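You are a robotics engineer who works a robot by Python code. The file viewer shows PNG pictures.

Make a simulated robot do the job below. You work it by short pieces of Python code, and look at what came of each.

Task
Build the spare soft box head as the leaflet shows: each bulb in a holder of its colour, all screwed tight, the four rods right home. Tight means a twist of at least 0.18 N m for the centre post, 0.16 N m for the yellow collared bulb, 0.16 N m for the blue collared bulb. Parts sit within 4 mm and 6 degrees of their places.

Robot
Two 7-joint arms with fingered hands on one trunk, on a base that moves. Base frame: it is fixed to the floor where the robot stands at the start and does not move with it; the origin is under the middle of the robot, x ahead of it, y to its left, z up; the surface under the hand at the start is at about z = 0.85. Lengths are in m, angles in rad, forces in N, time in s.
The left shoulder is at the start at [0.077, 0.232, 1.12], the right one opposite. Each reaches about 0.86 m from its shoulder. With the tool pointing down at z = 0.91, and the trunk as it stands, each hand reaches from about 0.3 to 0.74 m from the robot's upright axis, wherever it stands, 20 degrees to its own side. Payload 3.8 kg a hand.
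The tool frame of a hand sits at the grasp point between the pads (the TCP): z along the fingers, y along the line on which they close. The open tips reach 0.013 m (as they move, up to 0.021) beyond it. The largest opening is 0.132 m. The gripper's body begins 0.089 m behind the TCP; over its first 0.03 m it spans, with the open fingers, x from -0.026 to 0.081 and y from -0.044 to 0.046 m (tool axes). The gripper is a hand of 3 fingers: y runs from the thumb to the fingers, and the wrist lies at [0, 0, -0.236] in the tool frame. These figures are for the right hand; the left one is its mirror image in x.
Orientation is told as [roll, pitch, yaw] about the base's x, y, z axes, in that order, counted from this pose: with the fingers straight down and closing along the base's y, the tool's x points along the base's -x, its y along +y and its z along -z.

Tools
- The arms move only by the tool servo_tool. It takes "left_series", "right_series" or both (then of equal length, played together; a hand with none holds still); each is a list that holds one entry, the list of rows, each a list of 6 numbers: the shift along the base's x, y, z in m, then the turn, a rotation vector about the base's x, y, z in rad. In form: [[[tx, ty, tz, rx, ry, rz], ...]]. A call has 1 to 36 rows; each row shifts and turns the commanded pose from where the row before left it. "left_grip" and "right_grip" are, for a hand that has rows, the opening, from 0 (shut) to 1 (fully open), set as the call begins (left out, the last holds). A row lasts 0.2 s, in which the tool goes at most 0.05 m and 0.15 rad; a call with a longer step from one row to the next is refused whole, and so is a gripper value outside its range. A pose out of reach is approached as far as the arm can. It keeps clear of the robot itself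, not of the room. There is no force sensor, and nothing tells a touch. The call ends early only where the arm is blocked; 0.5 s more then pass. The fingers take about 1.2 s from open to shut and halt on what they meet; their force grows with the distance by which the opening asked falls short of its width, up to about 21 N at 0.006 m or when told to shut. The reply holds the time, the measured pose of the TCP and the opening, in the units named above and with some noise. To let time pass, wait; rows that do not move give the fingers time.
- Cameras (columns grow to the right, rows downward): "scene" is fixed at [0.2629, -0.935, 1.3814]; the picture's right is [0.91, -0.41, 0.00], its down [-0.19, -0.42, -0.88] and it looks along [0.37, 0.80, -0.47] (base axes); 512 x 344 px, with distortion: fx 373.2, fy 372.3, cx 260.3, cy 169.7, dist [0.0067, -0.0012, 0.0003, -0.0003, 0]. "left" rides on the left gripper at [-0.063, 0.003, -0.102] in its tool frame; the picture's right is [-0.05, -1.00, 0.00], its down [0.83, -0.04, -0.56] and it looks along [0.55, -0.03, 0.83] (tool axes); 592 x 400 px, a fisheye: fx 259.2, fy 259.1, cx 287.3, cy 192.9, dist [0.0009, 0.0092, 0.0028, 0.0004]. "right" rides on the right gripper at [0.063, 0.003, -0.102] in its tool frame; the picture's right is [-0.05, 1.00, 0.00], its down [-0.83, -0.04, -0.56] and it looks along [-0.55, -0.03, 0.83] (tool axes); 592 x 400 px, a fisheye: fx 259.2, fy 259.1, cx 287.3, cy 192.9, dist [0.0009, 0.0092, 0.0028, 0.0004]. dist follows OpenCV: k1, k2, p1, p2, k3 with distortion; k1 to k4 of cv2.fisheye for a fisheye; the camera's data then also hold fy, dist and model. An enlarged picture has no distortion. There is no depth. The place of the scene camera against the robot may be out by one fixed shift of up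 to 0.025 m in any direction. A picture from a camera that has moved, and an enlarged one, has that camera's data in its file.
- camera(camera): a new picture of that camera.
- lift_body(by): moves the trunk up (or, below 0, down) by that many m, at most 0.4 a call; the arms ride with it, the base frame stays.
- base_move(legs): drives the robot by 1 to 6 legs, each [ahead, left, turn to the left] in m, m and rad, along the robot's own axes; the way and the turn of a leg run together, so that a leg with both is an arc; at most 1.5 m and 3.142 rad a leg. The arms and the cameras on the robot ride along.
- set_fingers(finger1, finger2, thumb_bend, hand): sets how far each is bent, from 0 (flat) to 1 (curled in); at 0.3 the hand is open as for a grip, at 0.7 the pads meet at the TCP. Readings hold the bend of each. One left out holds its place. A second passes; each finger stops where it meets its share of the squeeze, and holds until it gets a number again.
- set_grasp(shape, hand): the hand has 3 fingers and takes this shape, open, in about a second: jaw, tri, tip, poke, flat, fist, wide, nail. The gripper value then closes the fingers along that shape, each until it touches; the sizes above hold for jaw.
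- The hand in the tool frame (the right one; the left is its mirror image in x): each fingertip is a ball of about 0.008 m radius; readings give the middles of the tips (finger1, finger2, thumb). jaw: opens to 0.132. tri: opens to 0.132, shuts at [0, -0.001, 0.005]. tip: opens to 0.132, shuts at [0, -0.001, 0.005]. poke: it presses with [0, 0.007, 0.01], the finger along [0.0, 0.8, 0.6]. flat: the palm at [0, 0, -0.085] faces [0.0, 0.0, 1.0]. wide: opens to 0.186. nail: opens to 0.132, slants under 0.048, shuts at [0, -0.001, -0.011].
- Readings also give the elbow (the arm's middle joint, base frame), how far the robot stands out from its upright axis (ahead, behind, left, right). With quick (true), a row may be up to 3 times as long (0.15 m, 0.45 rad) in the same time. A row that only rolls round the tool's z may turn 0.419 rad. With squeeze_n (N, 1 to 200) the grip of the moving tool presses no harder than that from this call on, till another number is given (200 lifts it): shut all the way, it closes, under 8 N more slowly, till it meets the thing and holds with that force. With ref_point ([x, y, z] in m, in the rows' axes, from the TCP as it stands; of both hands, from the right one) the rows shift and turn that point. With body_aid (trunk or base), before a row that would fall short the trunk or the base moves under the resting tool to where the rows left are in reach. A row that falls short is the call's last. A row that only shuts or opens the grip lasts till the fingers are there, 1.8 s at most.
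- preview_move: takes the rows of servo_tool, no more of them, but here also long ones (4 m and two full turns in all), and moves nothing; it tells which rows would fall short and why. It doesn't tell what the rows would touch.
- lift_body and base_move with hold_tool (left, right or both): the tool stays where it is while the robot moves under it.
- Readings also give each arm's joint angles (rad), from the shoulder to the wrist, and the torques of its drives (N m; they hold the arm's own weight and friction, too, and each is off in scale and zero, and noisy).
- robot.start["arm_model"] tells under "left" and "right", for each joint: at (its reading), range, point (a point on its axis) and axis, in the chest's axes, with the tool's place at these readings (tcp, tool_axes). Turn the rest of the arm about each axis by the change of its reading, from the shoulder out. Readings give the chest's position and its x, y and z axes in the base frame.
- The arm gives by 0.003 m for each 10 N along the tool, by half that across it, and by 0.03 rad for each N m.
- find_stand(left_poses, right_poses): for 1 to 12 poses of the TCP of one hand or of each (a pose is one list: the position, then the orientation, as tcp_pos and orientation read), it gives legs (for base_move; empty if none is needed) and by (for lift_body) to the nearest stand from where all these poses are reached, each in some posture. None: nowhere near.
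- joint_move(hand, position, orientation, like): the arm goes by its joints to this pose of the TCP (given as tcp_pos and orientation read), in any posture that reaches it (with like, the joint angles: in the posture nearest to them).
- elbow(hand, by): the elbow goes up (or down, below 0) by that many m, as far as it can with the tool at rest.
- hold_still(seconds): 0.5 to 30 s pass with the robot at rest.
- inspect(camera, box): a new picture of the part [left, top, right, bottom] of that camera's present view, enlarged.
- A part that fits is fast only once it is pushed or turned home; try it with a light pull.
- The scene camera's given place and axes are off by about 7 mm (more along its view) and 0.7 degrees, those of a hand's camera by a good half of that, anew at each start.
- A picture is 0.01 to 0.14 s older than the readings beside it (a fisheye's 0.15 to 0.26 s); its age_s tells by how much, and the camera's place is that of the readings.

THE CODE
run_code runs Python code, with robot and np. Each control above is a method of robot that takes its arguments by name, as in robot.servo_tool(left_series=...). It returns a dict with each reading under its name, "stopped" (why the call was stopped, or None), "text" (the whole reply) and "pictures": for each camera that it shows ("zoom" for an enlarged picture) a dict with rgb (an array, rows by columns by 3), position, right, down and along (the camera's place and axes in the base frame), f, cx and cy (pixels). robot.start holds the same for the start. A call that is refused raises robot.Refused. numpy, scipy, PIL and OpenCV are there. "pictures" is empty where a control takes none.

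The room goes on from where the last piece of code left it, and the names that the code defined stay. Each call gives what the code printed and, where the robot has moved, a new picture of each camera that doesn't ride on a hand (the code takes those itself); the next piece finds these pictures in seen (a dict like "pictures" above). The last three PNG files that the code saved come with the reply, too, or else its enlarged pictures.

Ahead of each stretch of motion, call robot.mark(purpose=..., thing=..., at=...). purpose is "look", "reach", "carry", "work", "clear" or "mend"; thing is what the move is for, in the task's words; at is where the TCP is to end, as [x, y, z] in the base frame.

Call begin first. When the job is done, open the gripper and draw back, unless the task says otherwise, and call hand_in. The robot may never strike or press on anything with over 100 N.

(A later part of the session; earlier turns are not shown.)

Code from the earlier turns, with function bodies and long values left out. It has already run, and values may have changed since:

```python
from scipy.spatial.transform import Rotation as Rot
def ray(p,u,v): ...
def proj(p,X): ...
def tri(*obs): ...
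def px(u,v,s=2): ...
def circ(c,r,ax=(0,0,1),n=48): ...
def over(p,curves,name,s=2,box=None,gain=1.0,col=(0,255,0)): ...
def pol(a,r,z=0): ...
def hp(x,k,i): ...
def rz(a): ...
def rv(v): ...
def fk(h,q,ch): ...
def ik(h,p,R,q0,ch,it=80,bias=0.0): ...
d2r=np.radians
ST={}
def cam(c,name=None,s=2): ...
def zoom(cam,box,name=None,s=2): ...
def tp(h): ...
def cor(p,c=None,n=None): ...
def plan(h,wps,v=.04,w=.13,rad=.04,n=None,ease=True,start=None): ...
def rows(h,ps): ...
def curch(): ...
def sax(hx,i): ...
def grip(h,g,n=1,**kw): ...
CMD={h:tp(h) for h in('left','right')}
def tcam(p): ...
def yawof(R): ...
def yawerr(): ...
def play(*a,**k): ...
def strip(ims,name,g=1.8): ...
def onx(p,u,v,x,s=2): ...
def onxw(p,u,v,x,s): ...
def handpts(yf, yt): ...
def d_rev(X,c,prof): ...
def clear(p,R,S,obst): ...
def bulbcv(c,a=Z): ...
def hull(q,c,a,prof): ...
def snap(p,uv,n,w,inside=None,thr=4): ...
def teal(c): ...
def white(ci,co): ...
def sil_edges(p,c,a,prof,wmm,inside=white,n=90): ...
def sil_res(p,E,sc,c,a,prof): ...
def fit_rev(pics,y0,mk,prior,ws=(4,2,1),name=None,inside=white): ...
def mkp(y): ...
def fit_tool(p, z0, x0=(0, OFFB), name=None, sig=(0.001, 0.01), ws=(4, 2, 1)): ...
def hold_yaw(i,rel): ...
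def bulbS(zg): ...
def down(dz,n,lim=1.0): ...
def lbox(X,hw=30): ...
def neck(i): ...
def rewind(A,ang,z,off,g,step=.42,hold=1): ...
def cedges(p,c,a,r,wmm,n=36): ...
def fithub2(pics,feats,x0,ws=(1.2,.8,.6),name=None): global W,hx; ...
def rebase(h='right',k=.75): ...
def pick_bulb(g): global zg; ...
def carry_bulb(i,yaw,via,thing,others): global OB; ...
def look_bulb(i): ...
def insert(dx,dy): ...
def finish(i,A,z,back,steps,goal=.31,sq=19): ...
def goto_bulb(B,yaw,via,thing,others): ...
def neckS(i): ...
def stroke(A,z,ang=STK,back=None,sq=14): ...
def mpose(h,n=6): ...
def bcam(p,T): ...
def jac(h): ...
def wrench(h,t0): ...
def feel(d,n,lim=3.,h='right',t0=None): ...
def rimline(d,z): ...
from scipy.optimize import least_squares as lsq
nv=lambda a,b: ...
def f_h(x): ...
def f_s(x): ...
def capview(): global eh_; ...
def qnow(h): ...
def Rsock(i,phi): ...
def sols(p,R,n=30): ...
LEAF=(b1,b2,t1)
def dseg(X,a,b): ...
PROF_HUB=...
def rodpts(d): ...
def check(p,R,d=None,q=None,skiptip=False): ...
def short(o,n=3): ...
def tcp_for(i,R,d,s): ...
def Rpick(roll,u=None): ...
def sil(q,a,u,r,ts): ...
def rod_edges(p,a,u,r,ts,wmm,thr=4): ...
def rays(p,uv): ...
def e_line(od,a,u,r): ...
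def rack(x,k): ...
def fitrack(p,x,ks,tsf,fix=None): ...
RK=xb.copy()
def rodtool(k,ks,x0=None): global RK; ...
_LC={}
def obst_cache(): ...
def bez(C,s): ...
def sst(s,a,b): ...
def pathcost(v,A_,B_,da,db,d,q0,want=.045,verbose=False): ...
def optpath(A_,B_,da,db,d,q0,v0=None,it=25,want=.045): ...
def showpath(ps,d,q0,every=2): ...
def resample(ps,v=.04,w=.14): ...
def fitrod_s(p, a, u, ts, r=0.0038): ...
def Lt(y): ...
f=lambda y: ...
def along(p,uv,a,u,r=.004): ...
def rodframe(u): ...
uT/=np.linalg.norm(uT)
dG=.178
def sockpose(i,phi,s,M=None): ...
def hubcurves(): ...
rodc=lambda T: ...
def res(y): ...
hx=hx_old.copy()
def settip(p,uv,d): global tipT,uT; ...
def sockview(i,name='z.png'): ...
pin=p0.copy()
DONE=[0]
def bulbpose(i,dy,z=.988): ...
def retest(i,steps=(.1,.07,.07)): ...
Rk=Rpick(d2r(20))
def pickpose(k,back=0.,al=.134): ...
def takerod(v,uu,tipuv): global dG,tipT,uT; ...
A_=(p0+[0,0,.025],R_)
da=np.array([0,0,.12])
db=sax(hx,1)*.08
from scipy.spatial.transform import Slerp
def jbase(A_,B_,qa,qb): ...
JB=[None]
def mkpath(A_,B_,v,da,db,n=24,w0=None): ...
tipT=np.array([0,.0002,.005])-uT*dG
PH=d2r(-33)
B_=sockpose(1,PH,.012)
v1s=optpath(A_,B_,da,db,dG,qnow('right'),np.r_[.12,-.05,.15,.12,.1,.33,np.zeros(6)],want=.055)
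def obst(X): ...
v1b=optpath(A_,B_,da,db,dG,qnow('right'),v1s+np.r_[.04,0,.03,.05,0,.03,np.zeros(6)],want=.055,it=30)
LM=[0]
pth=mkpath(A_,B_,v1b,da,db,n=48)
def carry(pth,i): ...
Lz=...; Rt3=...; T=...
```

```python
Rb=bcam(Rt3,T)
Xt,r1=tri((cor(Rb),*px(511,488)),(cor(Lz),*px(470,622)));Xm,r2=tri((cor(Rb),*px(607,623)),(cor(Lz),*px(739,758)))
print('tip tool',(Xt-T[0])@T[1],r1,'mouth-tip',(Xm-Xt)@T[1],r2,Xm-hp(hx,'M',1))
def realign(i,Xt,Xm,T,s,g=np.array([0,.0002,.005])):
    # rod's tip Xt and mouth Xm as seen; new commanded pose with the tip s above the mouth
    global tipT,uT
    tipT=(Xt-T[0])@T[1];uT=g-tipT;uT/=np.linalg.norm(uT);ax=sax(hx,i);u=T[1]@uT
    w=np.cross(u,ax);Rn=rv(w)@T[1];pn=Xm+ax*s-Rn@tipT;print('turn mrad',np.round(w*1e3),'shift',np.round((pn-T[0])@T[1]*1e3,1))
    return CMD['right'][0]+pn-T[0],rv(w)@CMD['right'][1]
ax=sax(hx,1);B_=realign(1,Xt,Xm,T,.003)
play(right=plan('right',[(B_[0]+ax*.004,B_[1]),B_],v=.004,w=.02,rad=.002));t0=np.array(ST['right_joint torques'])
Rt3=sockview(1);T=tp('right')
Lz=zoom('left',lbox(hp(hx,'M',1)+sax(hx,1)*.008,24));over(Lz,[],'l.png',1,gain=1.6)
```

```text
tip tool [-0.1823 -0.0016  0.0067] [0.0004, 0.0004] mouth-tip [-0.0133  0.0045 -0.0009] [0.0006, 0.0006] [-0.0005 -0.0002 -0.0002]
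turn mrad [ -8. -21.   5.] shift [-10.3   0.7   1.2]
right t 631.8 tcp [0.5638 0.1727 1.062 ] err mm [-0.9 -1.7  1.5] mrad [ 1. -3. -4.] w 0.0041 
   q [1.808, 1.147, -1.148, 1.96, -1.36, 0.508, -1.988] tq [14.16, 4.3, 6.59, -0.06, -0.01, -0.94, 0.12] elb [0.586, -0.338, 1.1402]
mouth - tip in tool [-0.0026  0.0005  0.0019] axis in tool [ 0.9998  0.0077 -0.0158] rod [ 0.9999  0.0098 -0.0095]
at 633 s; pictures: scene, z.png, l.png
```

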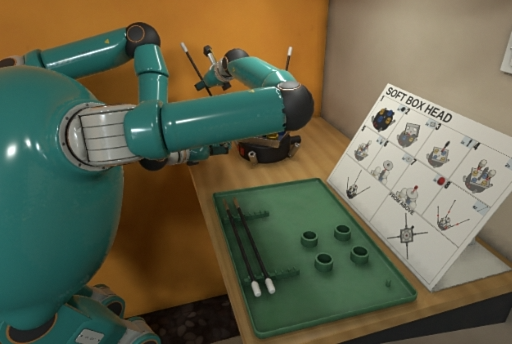

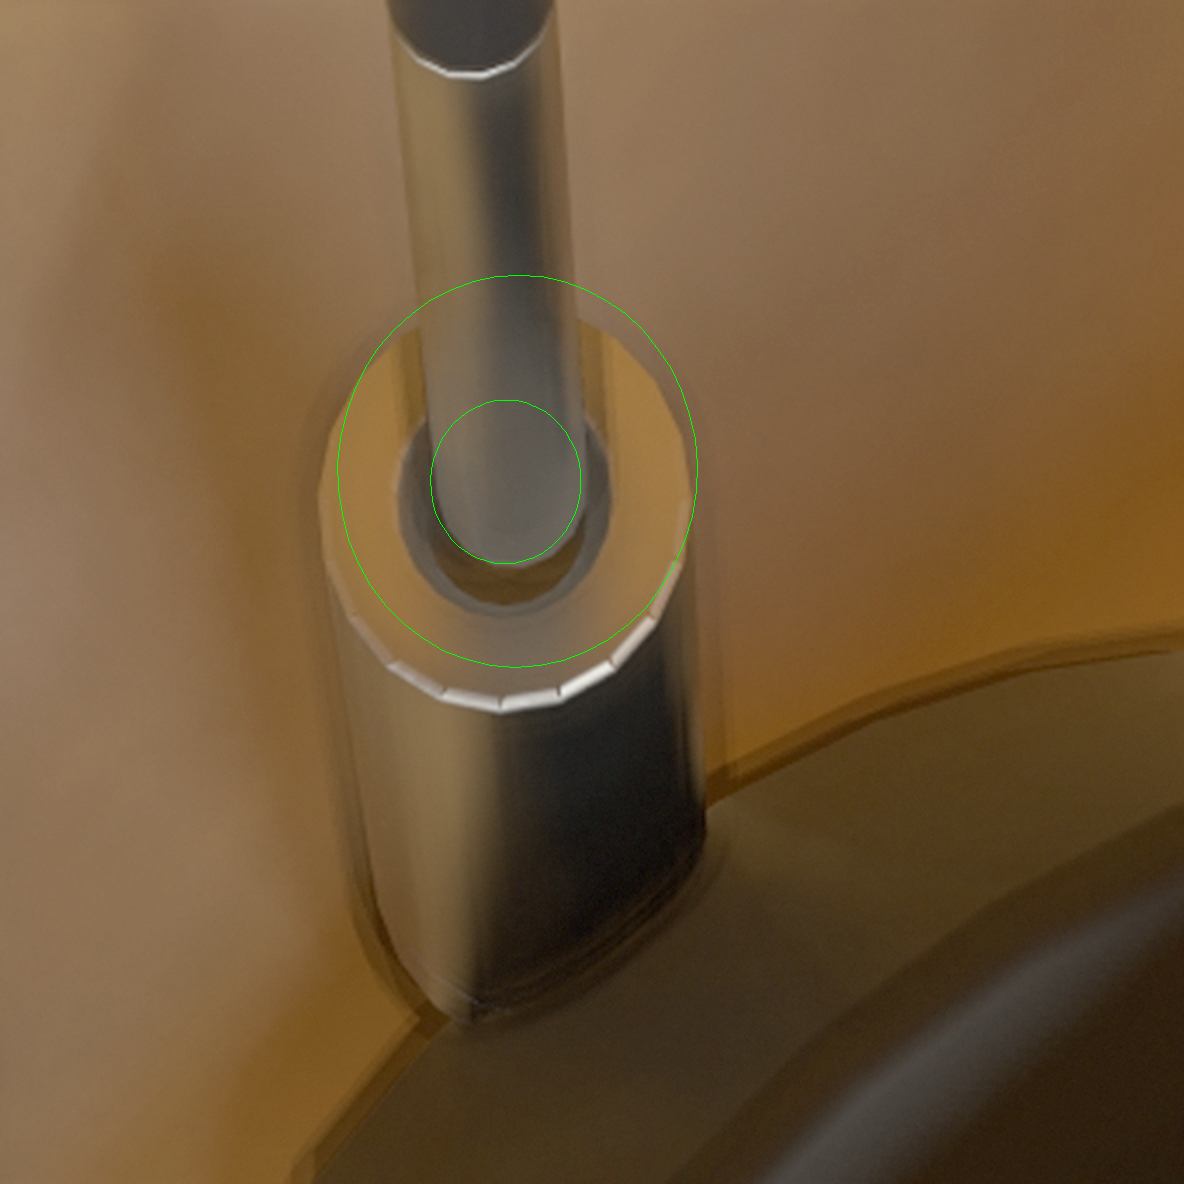

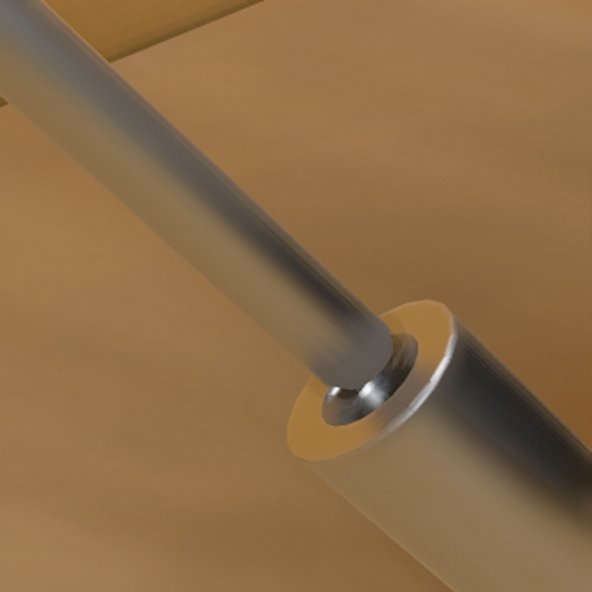

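```python
def insertrod(i,dy,dz,gap=.003):
    global pin,t0,ax
    ax=sax(hx,i);p0,R_=CMD['right'];q=p0+R_@[0,dy,dz];pin=tp('right')[0]-ax*gap;t0=np.array(ST['right_joint torques'])
    robot.mark(purpose='work',thing='rod',at=(q-ax*(.04+gap)).tolist())
    play(right=plan('right',[(q-ax*.0015,R_),(q-ax*(gap+.007),R_)],v=.004,rad=.001),show=False);F=wrench('right',t0)[:3]@ax;print('entry F',round(F,1),'depth',(pin-tp('right')[0])@ax)
    if F>3:return False
    play(right=plan('right',[(q-ax*(gap+.043),R_)],v=.009),show=False);F=wrench('right',t0)[:3]@ax;print('F',round(F,1),'depth',(pin-tp('right')[0])@ax)
    z1=zoom('right',[255,295,325,365])['rgb']
    feel(-ax*.004,3,lim=14,t0=t0);print('depth',(pin-tp('right')[0])@ax,ST['right_fingertips'])
    strip([z1,zoom('right',[255,295,325,365])['rgb']],'z.png',1.7);return True
insertrod(1,-.0005,.0005)
Lz=zoom('left',lbox(hp(hx,'M',1)+sax(hx,1)*.004,20));over(Lz,[circ(hp(hx,'M',1),.0097,ax)]+[circ(hp(hx,'M',1)+ax*s_,.004,ax) for s_ in(.01,)],'l.png',2,gain=1.6)
```

```text
entry F -0.2 depth 0.006536184089920827
F 5.0 depth 0.03932898436332227
cmd [0.5816 0.1571 1.0167] meas [0.5793 0.1586 1.0227] err [-2.3  1.5  6. ] F [-2.9  3.5  8.6] along -9.8
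cmd [0.583  0.1557 1.0132] meas [0.5829 0.1516 1.0138] err [-0.1 -4.1  0.6] F [ 1.9 -0.3  1.4] along -0.4
cmd [0.5844 0.1543 1.0098] meas [0.5833 0.1516 1.0099] err [-1.2 -2.7  0.1] F [ 1.6  1.8 -0.4] along 0.3
depth 0.05499694209892907 [[0.0122, 0.003, 0.0044], [-0.0119, 0.0038, 0.0043], [-0.0009, -0.0019, 0.0036]]
at 642 s; pictures: scene, z.png, l.png
```

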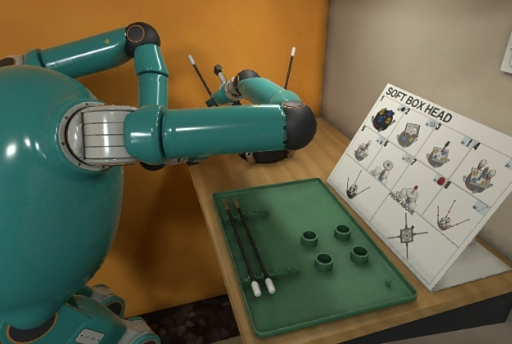

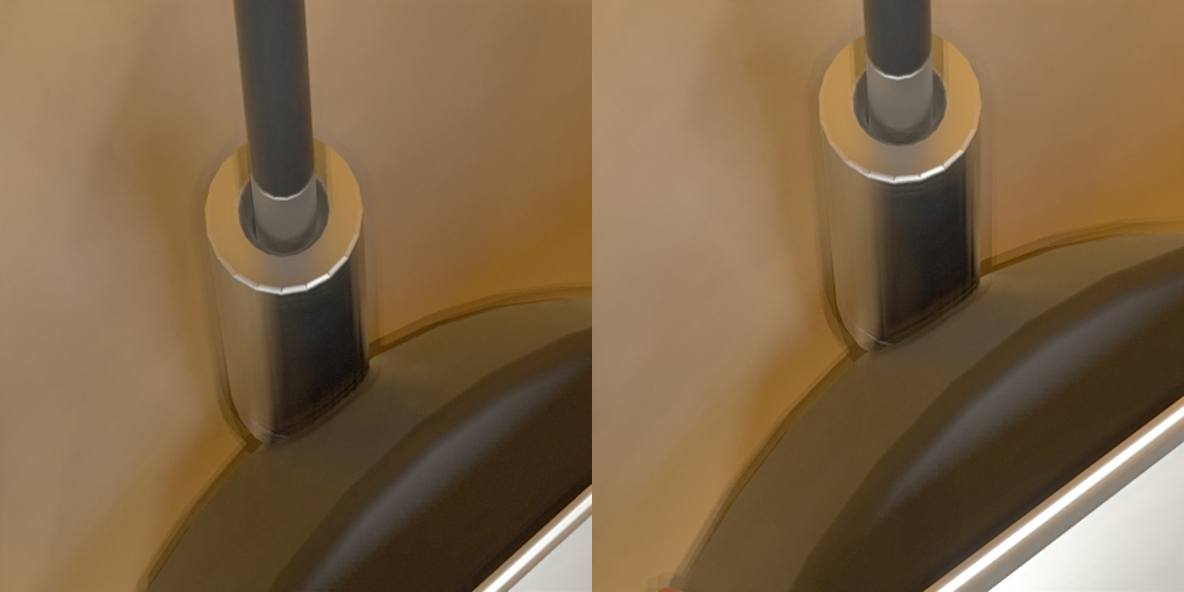

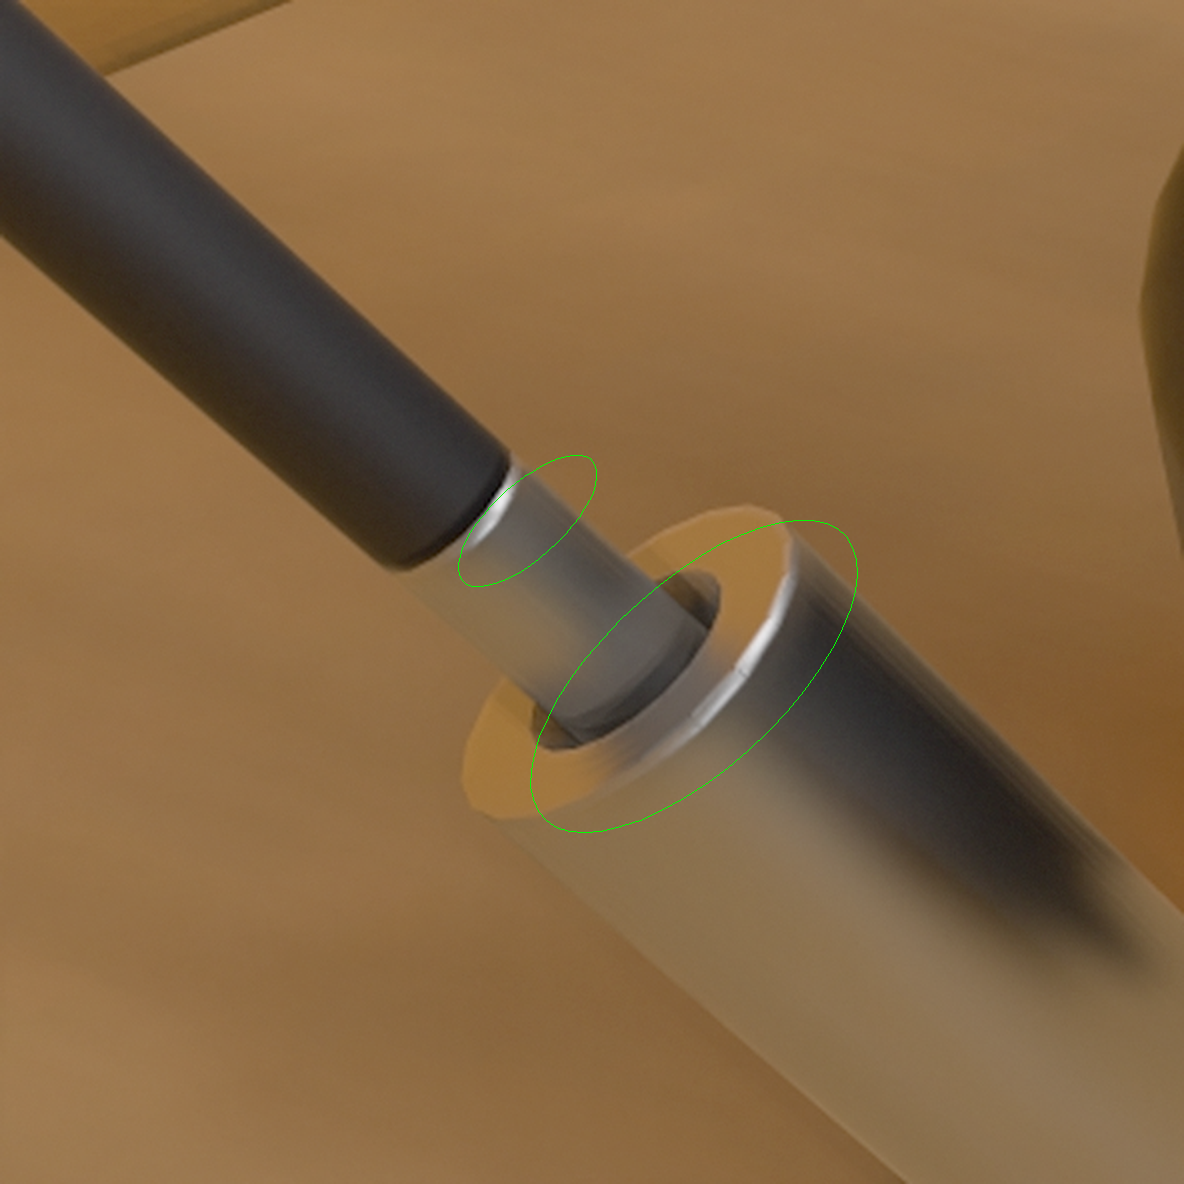

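```python
DONE=[0,1]
Sb=zoom('scene',[228,120,308,172]);over(Sb,hubcurves(),'s.png',2,gain=1.5)
Lz=zoom('left',[190,0,430,220]);over(Lz,hubcurves(),'lz.png',2,gain=1.6)
cam('right','r.png',2);print(wrench('right',t0))
```

```text
[ 1.5819  1.8019 -0.4058 -0.0142  0.0441 -0.0482]
at 645 s; pictures: s.png, lz.png, r.png
```

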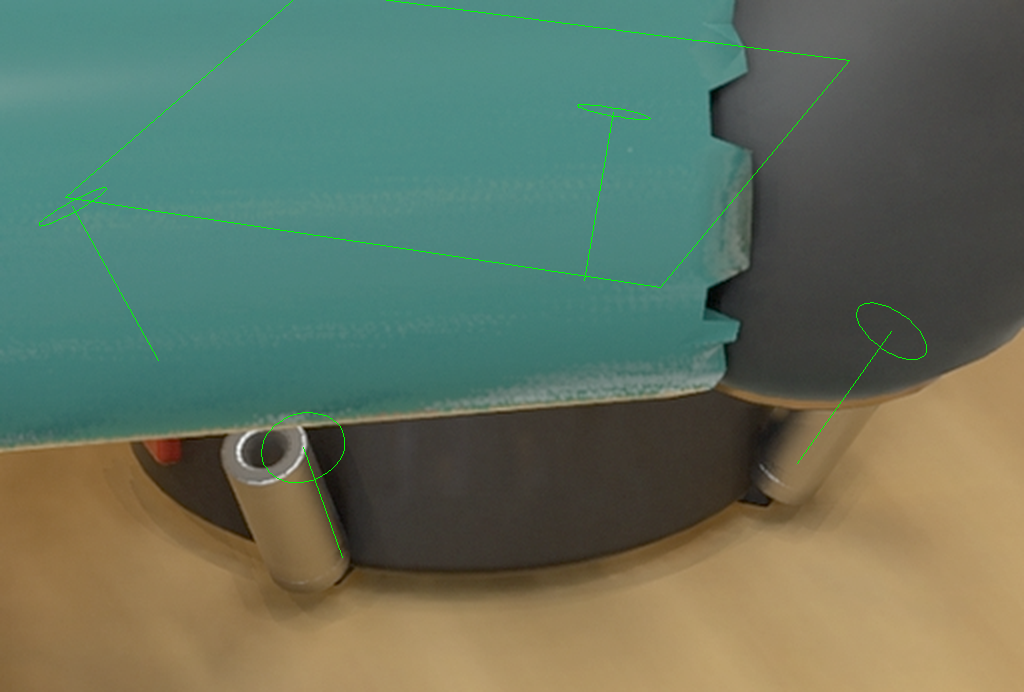

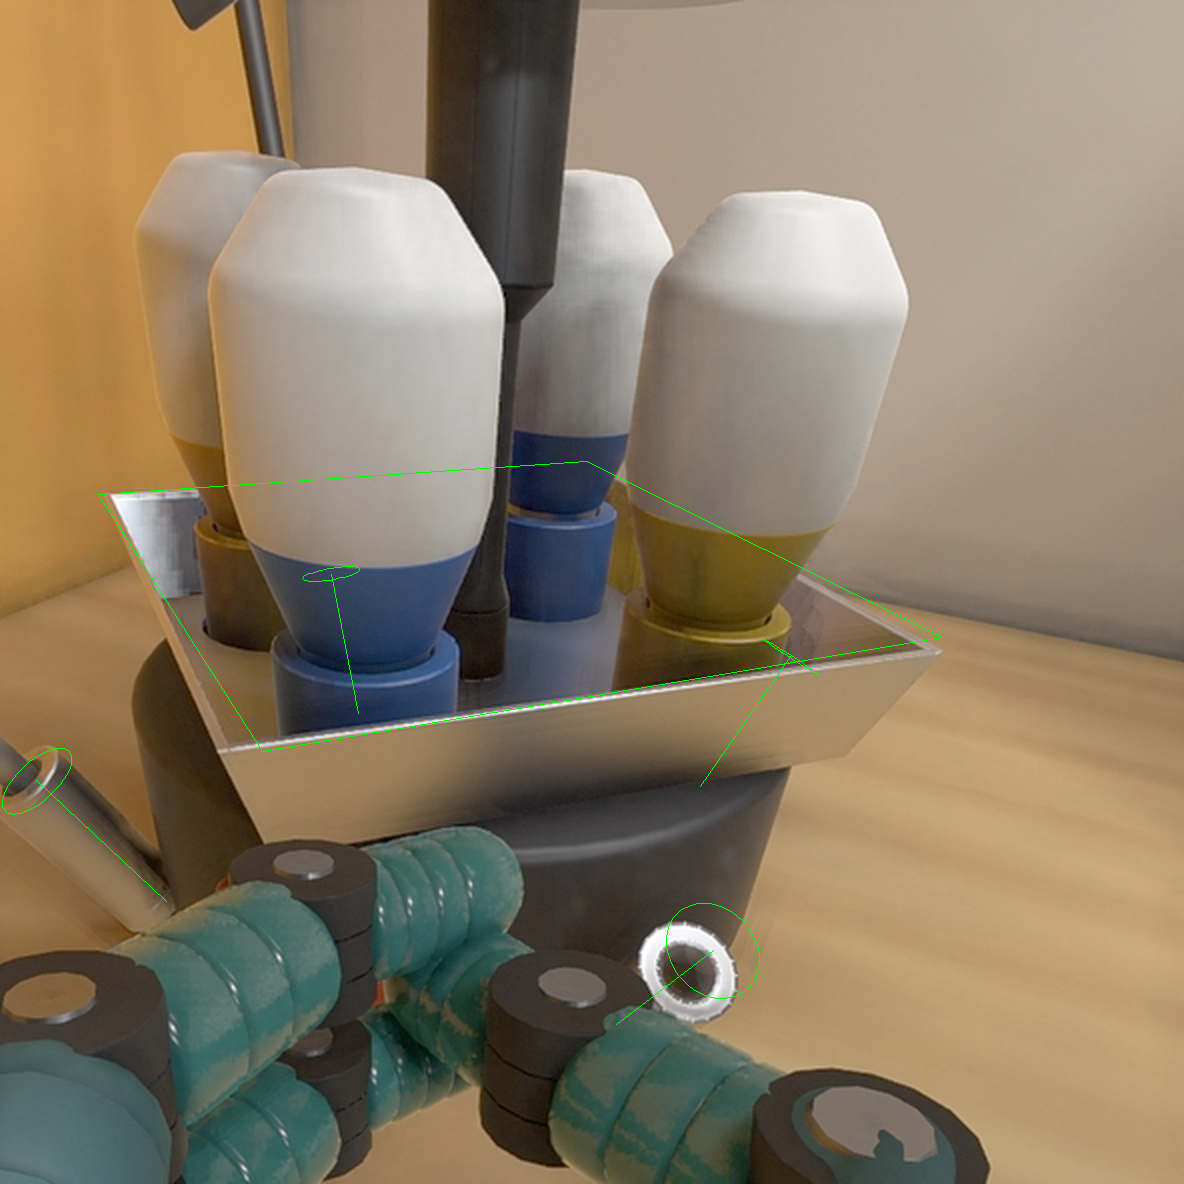

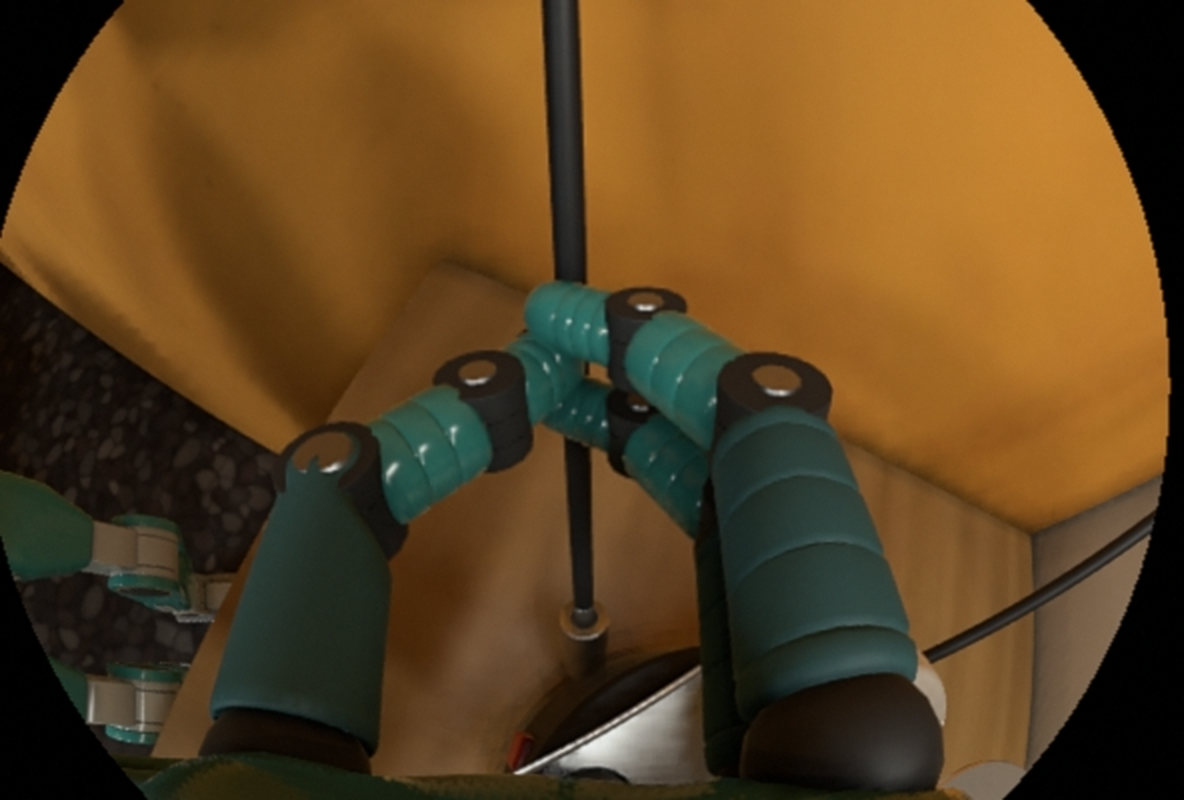

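```python
def refit(obs):
    global hx
    x0=hx.copy()
    def res(y):
        x=x0.copy();x[:3]=y;o=[]
        for p,k,i,uv in obs:
            X=hp(x,'M',i) if k=='M' else np.r_[x[:2],0]+pol(x[2]+i*np.pi/2,.0735*2**.5,.936)
            oo,d=ray(cor(p),*px(*uv));v=X-oo;o+=list((v-d*(v@d))*(1 if p['cam']=='scene' else .5))
        return o
    s=lsq(res,x0[:3]);hx=x0.copy();hx[:3]=s.x;print(s.x,np.degrees(s.x[2]),s.x-x0[:3],np.round(np.abs(s.fun).max()*1e3,1))
refit([(Sb,'M',2,(264,453)),(Lz,'M',2,(688,971)),(Lz,'M',1,(24,783)),(Lz,'P',2,(219,752)),(Lz,'P',3,(942,653)),(Lz,'P',1,(108,494))])
p0,R_=CMD['right'];A_=(p0-R_[:,2]*.018+ax*.012,R_);B_=pickpose(2,.012);obst_cache()
JB[0]=jbase(A_,B_,qnow('right'),[1.9,2.2,-1.8,2.2,-1.2,1.45,.83])
da=-R_[:,2]*.03+np.array([0,0,.06]);db=-Rk[:,2]*.07
vr=optpath(A_,B_,da,db,None,qnow('right'),np.r_[.08,-.02,.17,.09,-.02,.10,np.zeros(6)],want=.05,it=14)
pth=mkpath(A_,B_,vr,da,db,n=48);showpath(pth,None,qnow('right'),4)
```

```text
[ 0.6993  0.0359 -0.0545] -3.1215890645545206 [-0.0046 -0.001  -0.0522] 0.9
joints [ 1.67  1.21 -1.1   1.97 -1.26  0.5  -2.18] [ 1.91  2.24 -1.78  2.23 -1.18  1.47  0.86]
cost 0.13531029956334442 [-0.0526  0.0078  0.0739  0.0936  0.027   0.1459  0.1617  0.0211  0.1597 -0.14    0.0306 -0.0955]
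0 [0.58 0.14 1.03] tip [0.58 0.14 1.03] [ 1.67  1.21 -1.1   1.97 -1.26  0.5  -2.18] 0.0 rod1 8 hub 34 larm 76
4 [0.58 0.12 1.05] tip [0.58 0.12 1.05] [ 1.68  1.29 -1.06  2.02 -1.2   0.54 -2.16] 0.0 rod1 35 hub 47 larm 81
8 [0.57 0.08 1.06] tip [0.57 0.08 1.06] [ 1.74  1.41 -1.07  2.1  -1.15  0.62 -1.97] 0.0 hub 47 rod1 72 larm 73
12 [0.56 0.04 1.06] tip [0.56 0.04 1.06] [ 1.83  1.52 -1.1   2.16 -1.1   0.77 -1.67] 0.0 hub 59 larm 60 pan 107
16 [ 0.56 -0.01  1.06] tip [ 0.56 -0.01  1.06] [ 1.91  1.62 -1.13  2.18 -1.03  0.94 -1.34] 0.0 larm 51 hub 77 pan 119
20 [ 0.56 -0.06  1.06] tip [ 0.56 -0.06  1.06] [ 1.94  1.72 -1.16  2.19 -0.94  1.07 -1.03] 0.0 larm 48 hub 91 pan 133
24 [ 0.56 -0.11  1.05] tip [ 0.56 -0.11  1.05] [ 1.94  1.85 -1.2   2.19 -0.86  1.16 -0.76] 0.0 larm 66 hub 120 pan 150
28 [ 0.55 -0.16  1.03] tip [ 0.55 -0.16  1.03] [ 1.9   1.96 -1.23  2.19 -0.82  1.25 -0.46] 0.0 larm 102 table 135 hub 152
32 [ 0.55 -0.22  1.01] tip [ 0.55 -0.22  1.01] [ 1.85  2.05 -1.25  2.18 -0.83  1.36 -0.08] 0.0 table 115 larm 135 hub 182
36 [ 0.54 -0.27  0.98] tip [ 0.54 -0.27  0.98] [ 1.78  2.11 -1.27  2.18 -0.89  1.46  0.33] 0.0 table 92 larm 175 pan 218
40 [ 0.53 -0.32  0.95] tip [ 0.53 -0.32  0.95] [ 1.68  2.16 -1.32  2.19 -0.97  1.5   0.65] 0.0 table 57 larm 208 leaf 218
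44 [ 0.51 -0.36  0.92] tip [ 0.51 -0.36  0.92] [ 1.59  2.21 -1.39  2.2  -1.03  1.46  0.81] 0.0 table 21 leaf 210 larm 227
48 [ 0.49 -0.38  0.89] tip [ 0.49 -0.38  0.89] [ 1.53  2.23 -1.48  2.24 -1.09  1.36  0.81] 0.0 table -10 leaf 212 larm 234
at 645 s; pictures: none, as the robot has not moved
```

```python
RODOFF=np.array([0,.0004,.003]);B_=pickpose(2,.012)
pth=mkpath(A_,B_,vr+np.r_[.03,0,.06,.02,0,.03,np.zeros(6)],da,db,n=48);showpath(pth,None,qnow('right'),6)
robot.mark(purpose='clear',thing='rod',at=A_[0].tolist())
ps=resample([CMD['right']]+pth,v=.04,w=.145);print(len(ps));t=robot.preview_move(right_series=[rows('right',ps[:36])])['text'];print(t.splitlines()[0])
if t.startswith('every row'):
    play(right=ps[:4],show=False)
    robot.mark(purpose='reach',thing='rod',at=pickpose(2)[0].tolist())
    play(right=ps[4:],right_grip=.09,squeeze_n=16);print(ST['right_fingertips'])
    T=tp('right');pz=bcam(zoom('right',[150,40,430,380]),T)
    x=fitrack(pz,RK,(2,1),lambda j:np.r_[.003,.008,.035,.05,.07,.09,np.linspace(.155,.205,8)] if j==2 else np.r_[.003,.008,np.linspace(.165,.205,8)])
    a,u=rack(x,2);X=a+u*((T[0]-a)@u);v,uu=(X-T[0])@T[1],u@T[1];print('rod in tool',v,uu)
    over(pz,[c for j in(2,1) for c in sil(cor(pz),*rack(x,j),x[3],np.linspace(-.05,.22,10))],'rb.png',2,gain=1.4)
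```

```text
0 [0.58 0.14 1.03] tip [0.58 0.14 1.03] [ 1.67  1.21 -1.1   1.97 -1.26  0.5  -2.18] 0.0 rod1 8 hub 34 larm 76
6 [0.58 0.1  1.06] tip [0.58 0.1  1.06] [ 1.71  1.34 -1.05  2.05 -1.16  0.59 -2.1 ] 0.0 hub 49 rod1 56 larm 86
12 [0.57 0.04 1.08] tip [0.57 0.04 1.08] [ 1.85  1.51 -1.08  2.1  -1.05  0.82 -1.7 ] 0.0 hub 65 larm 70 rod1 121
18 [ 0.57 -0.04  1.09] tip [ 0.57 -0.04  1.09] [ 1.98  1.64 -1.12  2.1  -0.94  1.09 -1.2 ] 0.0 larm 76 hub 93 pan 146
24 [ 0.57 -0.11  1.07] tip [ 0.57 -0.11  1.07] [ 1.99  1.81 -1.18  2.09 -0.84  1.25 -0.77] 0.0 larm 89 hub 124 pan 161
30 [ 0.57 -0.19  1.05] tip [ 0.57 -0.19  1.05] [ 1.94  1.97 -1.24  2.1  -0.8   1.38 -0.27] 0.0 larm 133 table 148 hub 168
36 [ 0.55 -0.27  1.  ] tip [ 0.55 -0.27  1.  ] [ 1.83  2.08 -1.28  2.14 -0.89  1.51  0.34] 0.0 table 104 larm 180 pan 220
42 [ 0.52 -0.34  0.94] tip [ 0.52 -0.34  0.94] [ 1.68  2.18 -1.38  2.18 -1.    1.51  0.76] 0.0 table 43 leaf 212 larm 221
48 [ 0.49 -0.38  0.89] tip [ 0.49 -0.38  0.89] [ 1.58  2.23 -1.52  2.24 -1.11  1.37  0.82] 0.0 table -11 leaf 212 larm 234
32
every row is in reach
right t 653.0 tcp [ 0.4944 -0.3779  0.8856] err mm [ 1.  -1.   0.6] mrad [1. 2. 0.] w 0.0116 
   q [1.583, 2.231, -1.515, 2.232, -1.101, 1.379, 0.813] tq [2.83, 4.51, 4.52, -0.49, 0.15, 0.19, 0.02] elb [0.3603, -0.5507, 1.2249]
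[[0.0122, 0.0141, 0.0052], [-0.012, 0.0144, 0.005], [-0.0001, -0.0152, 0.0035]]
[ 0.0002  0.871  -1.7124  0.0038  0.026 ] 45 8.071018011404554e-05
rod in tool [0.     0.0005 0.0158] [ 1.      0.0002 -0.001 ]
at 653 s; pictures: scene, rb.png
```

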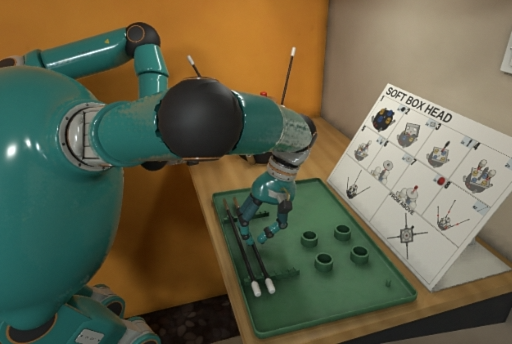

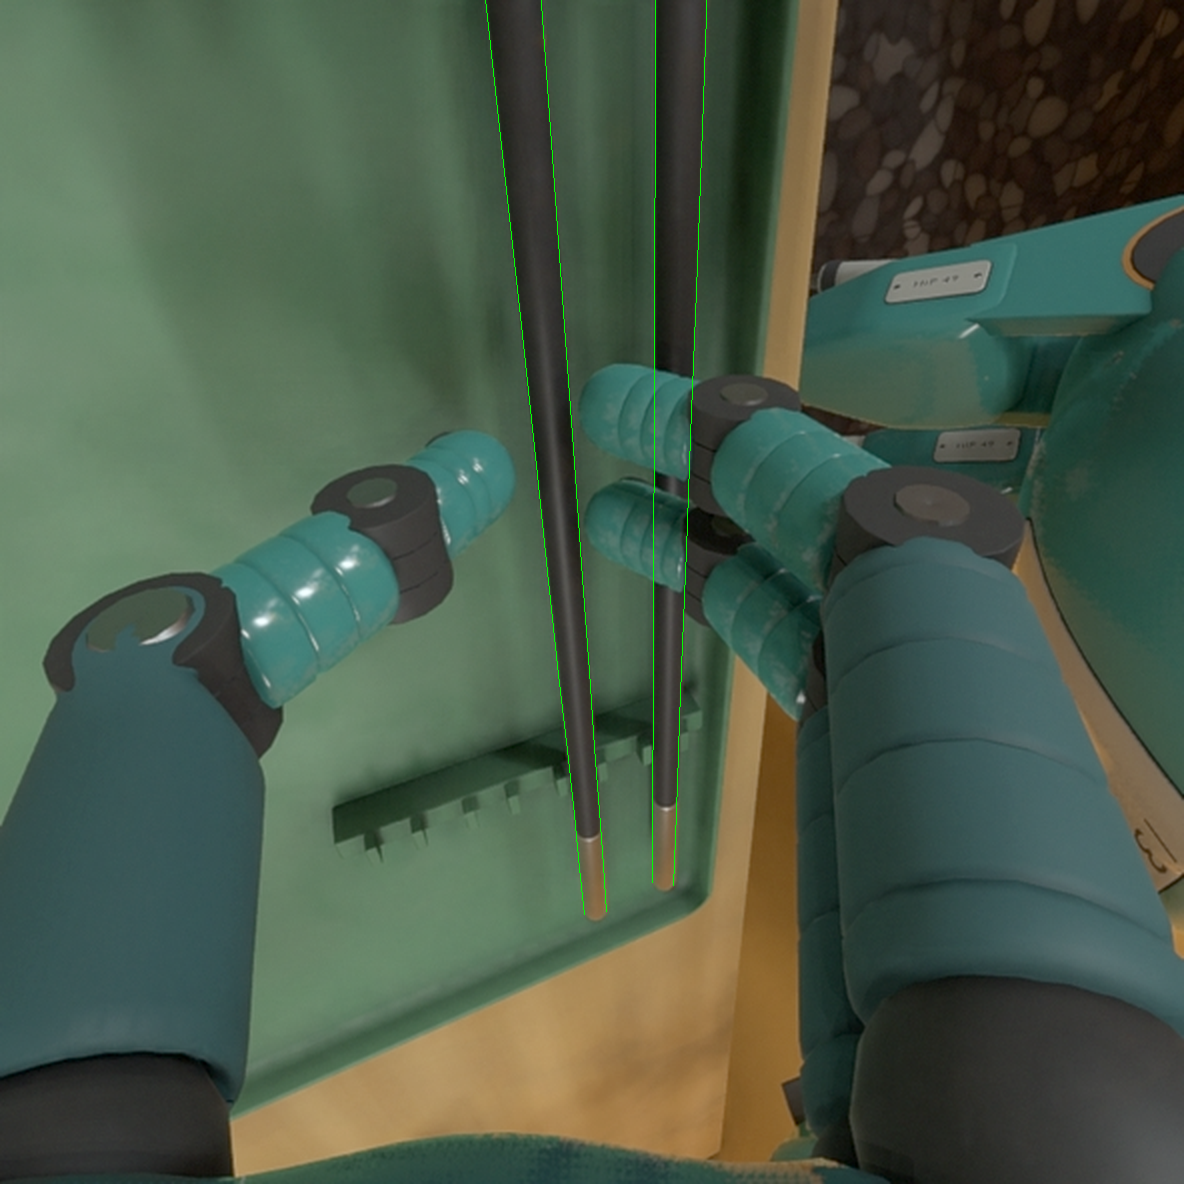

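```python
def takerod(v,uu,tipuv):
    global dG,tipT,uT
    pz=tcam(zoom('right',[150,40,430,380]));dG=-along(pz,tipuv,v,uu);print('d',dG)
    p0,R_=CMD['right'];t0=np.array(ST['right_joint torques'])
    play(right=plan('right',[(p0+R_@(v-RODOFF),R_)],v=.005),show=False);print(wrench('right',t0)[:3])
    grip('right',0,n=3,squeeze_n=7,show=False);grip('right',0,n=1,squeeze_n=16);print(ST['right_fingertips'])
    uT=np.array([1,-.008,-.003]);uT/=np.linalg.norm(uT);tipT=np.array([0,.0002,.0035])-uT*dG
    strip([zoom('right',[220,140,350,250])['rgb'],zoom('right',[255,295,325,365])['rgb']],'z.png',1.5)
takerod(v,uu,(596,920))
p0,R_=CMD['right'];A_=(p0+[0,0,.025],R_);PH=d2r(35);B_=sockpose(3,PH,.012);obst_cache()
da=np.array([0,0,.10]);db=sax(hx,3)*.06
JB[0]=jbase(A_,B_,qnow('right'),[2.14,1.31,-1.67,1.92,-2.47,1.45,.51])
v3s=optpath(A_,B_,da,db,dG,qnow('right'),np.r_[-.02,-.02,.08,.04,.03,.12,np.zeros(6)],want=.055,it=16)
pth=mkpath(A_,B_,v3s,da,db,n=48);showpath(pth,dG,qnow('right'),4)
```

```text
d 0.18116689574470093
[ 0.8375  0.1135 -0.4883]
right t 658.9 tcp [ 0.4894 -0.3761  0.8735] err mm [0.4 0.2 0.4] mrad [-1.  2.  0.] w 0.0054 
   q [1.56, 2.222, -1.538, 2.25, -1.126, 1.332, 0.82] tq [3.13, 4.55, 4.31, -0.46, 0.21, 0.2, 0.05] elb [0.3596, -0.5543, 1.2247]
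[[0.0127, 0.0091, 0.0034], [-0.013, 0.0084, 0.0047], [0.0001, -0.0104, 0.0029]]
joints [ 1.59  2.26 -1.49  2.26 -1.08  1.41  0.82] [ 2.17  1.31 -1.66  1.96 -2.45  1.54  0.53]
cost 0.06085486873404847 [ 0.0632 -0.0349 -0.0341  0.1033 -0.131   0.0974  0.0594 -0.2246 -0.0067 -0.0455 -0.0375  0.046 ]
0 [ 0.49 -0.38  0.9 ] tip [ 0.51 -0.2   0.9 ] [ 1.59  2.26 -1.49  2.26 -1.08  1.41  0.82] 0.0 table 2 larm 113 self 176
4 [ 0.5  -0.37  0.93] tip [ 0.53 -0.19  0.93] [ 1.64  2.25 -1.4   2.21 -1.03  1.52  0.84] 0.0 table 35 larm 105 self 176
8 [ 0.54 -0.36  0.95] tip [ 0.55 -0.18  0.95] [ 1.67  2.17 -1.3   2.16 -1.07  1.59  0.85] 0.0 table 58 larm 99 self 175
12 [ 0.58 -0.35  0.97] tip [ 0.57 -0.17  0.96] [ 1.71  2.08 -1.22  2.13 -1.19  1.64  0.84] 0.0 table 69 larm 96 pan 154
16 [ 0.63 -0.33  0.99] tip [ 0.59 -0.16  0.96] [ 1.74  1.99 -1.16  2.12 -1.37  1.66  0.79] 0.0 table 69 larm 97 pan 131
20 [ 0.67 -0.32  1.01] tip [ 0.62 -0.15  0.96] [ 1.77  1.91 -1.12  2.12 -1.56  1.66  0.72] 0.0 table 67 larm 107 pan 107
24 [ 0.72 -0.3   1.03] tip [ 0.65 -0.15  0.95] [ 1.78  1.84 -1.1   2.11 -1.74  1.66  0.66] 0.0 table 76 pan 83 leaf 104
28 [ 0.75 -0.28  1.05] tip [ 0.68 -0.14  0.95] [ 1.8   1.74 -1.1   2.08 -1.91  1.67  0.59] 0.0 pan 65 table 78 leaf 91
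32 [ 0.78 -0.25  1.07] tip [ 0.71 -0.13  0.95] [ 1.83  1.64 -1.11  2.05 -2.09  1.68  0.51] 0.0 pan 57 hub 80 leaf 85
36 [ 0.81 -0.21  1.08] tip [ 0.74 -0.11  0.95] [ 1.85  1.54 -1.14  2.03 -2.26  1.68  0.43] 0.0 pan 59 hub 70 leaf 80
40 [ 0.82 -0.17  1.09] tip [ 0.76 -0.09  0.94] [ 1.86  1.45 -1.19  2.01 -2.41  1.66  0.36] 0.0 pan 57 hub 59 leaf 77
44 [ 0.83 -0.14  1.08] tip [ 0.77 -0.07  0.93] [ 1.87  1.36 -1.22  1.97 -2.51  1.65  0.34] 0.0 hub 42 pan 48 table 67
48 [ 0.83 -0.11  1.07] tip [ 0.77 -0.05  0.91] [ 1.86  1.29 -1.25  1.96 -2.55  1.66  0.37] 0.0 hub 21 pan 33 table 51
at 659 s; pictures: scene, z.png
```

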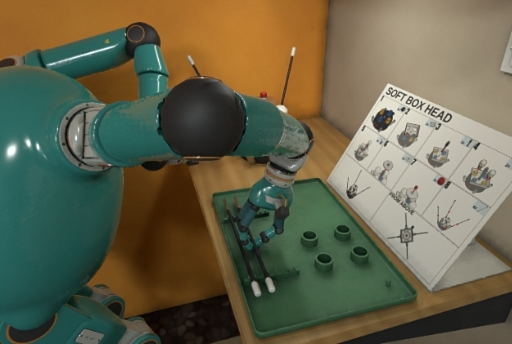

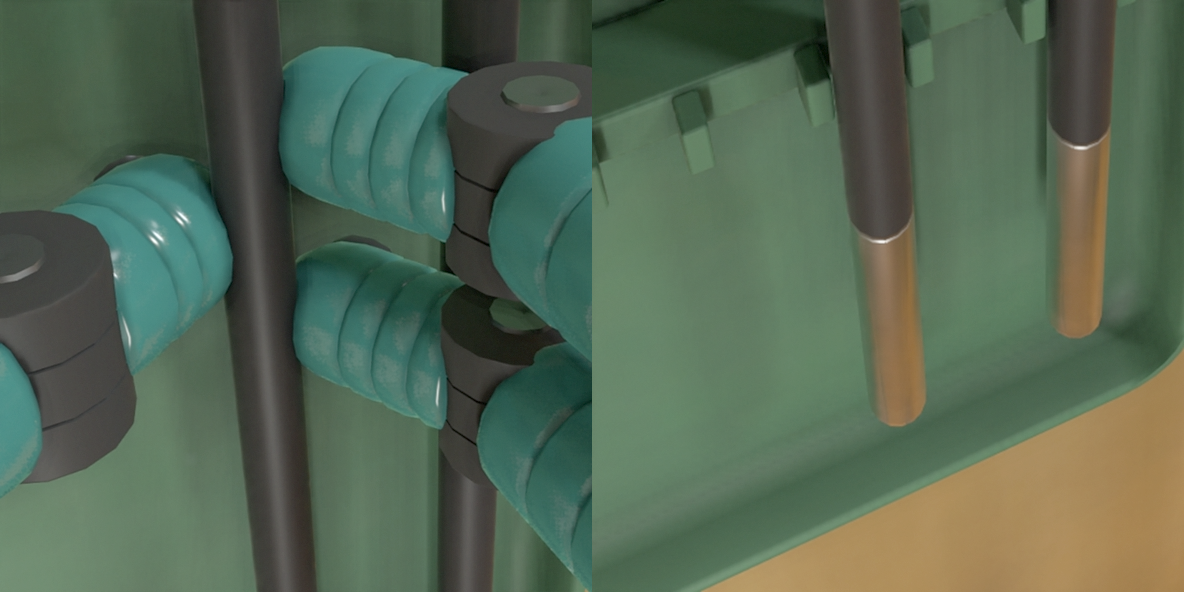

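```python
if carry(pth,3):
    Rt3=sockview(3);T=tp('right');M=hp(hx,'M',3)
    uv=proj(cor(cam('scene')),[M])[0];Sz=zoom('scene',[uv[0]-13,uv[1]-14,uv[0]+17,uv[1]+8]);over(Sz,[circ(M,.0097,sax(hx,3)),circ(T[0]+T[1]@tipT,.004,T[1]@uT)],'s.png',2,gain=1.6)
```

```text
20
every row is in reach
right t 665.8 tcp [ 0.8301 -0.1142  1.0685] err mm [-1.7  0.5  0.2] mrad [ 0. -3.  0.] w 0.0054 
   q [1.834, 1.286, -1.234, 1.958, -2.567, 1.665, 0.372] tq [13.88, 4.51, 6.1, -0.25, -0.79, -0.05, 0.08] elb [0.5685, -0.374, 1.1627]
[[0.0127, 0.0091, 0.0034], [-0.013, 0.0084, 0.0047], [0.0001, -0.0104, 0.0029]]
mouth - tip in tool [-0.0115  0.0003  0.0012] axis in tool [ 1.     -0.0087 -0.0005] rod [ 1.    -0.008 -0.003]
at 667 s; pictures: scene, z.png, s.png
```

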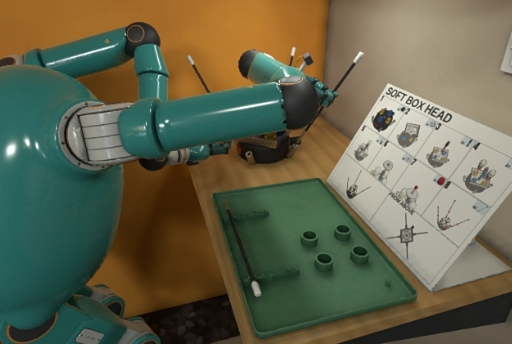

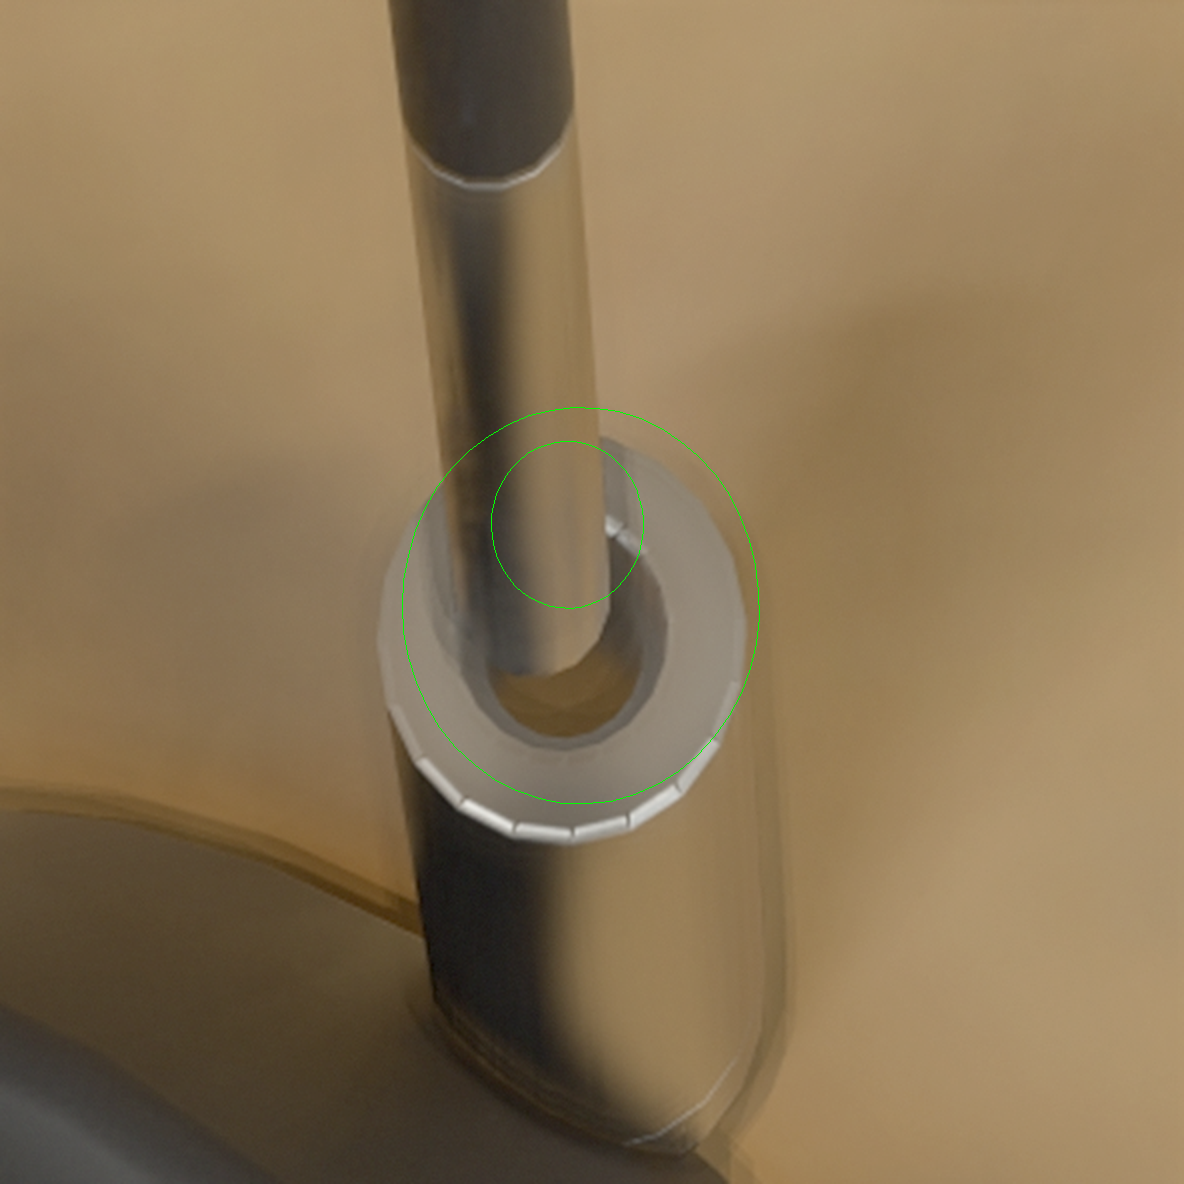

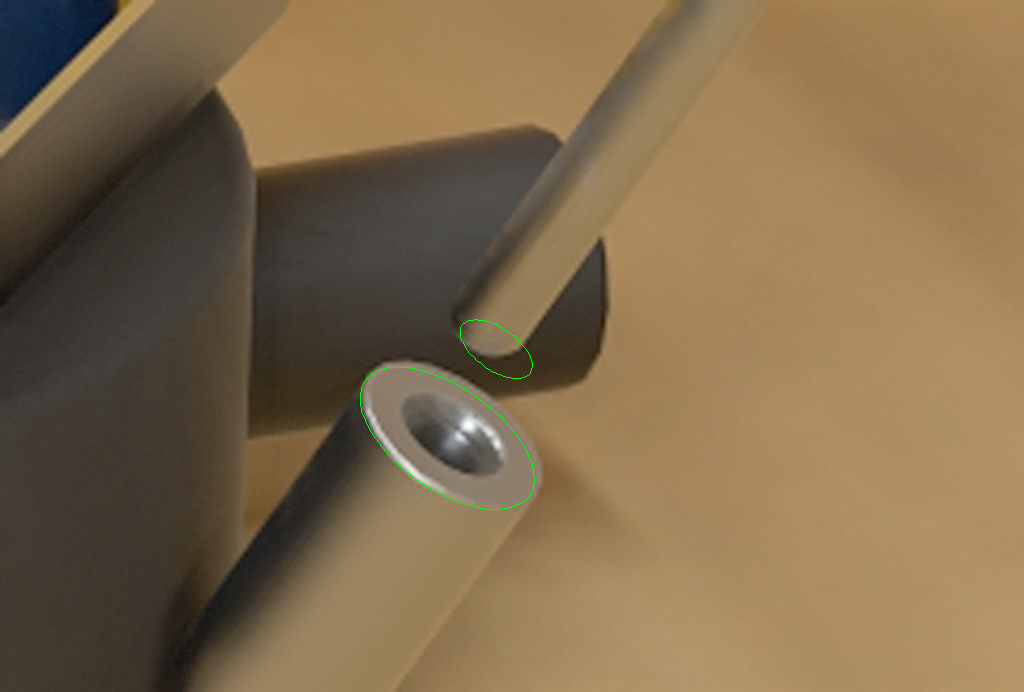

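```python
Rb=bcam(Rt3,T)
Xt,r1=tri((cor(Rb),*px(534,593)),(cor(Sz),*px(489,328)));Xm,r2=tri((cor(Rb),*px(562,630)),(cor(Sz),*px(453,434)))
print('tip tool',(Xt-T[0])@T[1],r1,'mouth-tip',(Xm-Xt)@T[1],r2,Xm-hp(hx,'M',3))
ax=sax(hx,3);B_=realign(3,Xt,Xm,T,.003,g=np.array([0,.0002,.002]))
play(right=plan('right',[(B_[0]+ax*.004,B_[1]),B_],v=.004,w=.02,rad=.002))
Rt3=sockview(3);T=tp('right');Sz=zoom('scene',[uv[0]-13,uv[1]-14,uv[0]+17,uv[1]+8]);over(Sz,[],'s.png',2,gain=1.6)
```

```text
tip tool [-0.1803  0.0002  0.0016] [0.0012, 0.0012] mouth-tip [-0.0124  0.001   0.0032] [0.001, 0.001] [-0.0002  0.0007  0.0004]
turn mrad [-9. -1.  3.] shift [-9.4 -0.6  2.8]
right t 670.3 tcp [ 0.8325 -0.1113  1.0603] err mm [ 1.1 -0.3  1.1] mrad [ 3.  2. -3.] w 0.0053 
   q [1.826, 1.269, -1.241, 1.951, -2.578, 1.67, 0.377] tq [14.81, 3.8, 6.11, -0.27, -0.79, 0.07, 0.02] elb [0.5733, -0.3675, 1.158]
mouth - tip in tool [-0.005   0.0015 -0.001 ] axis in tool [ 1.     -0.0023 -0.0026] rod [1.     0.0001 0.002 ]
at 672 s; pictures: scene, z.png, s.png
```

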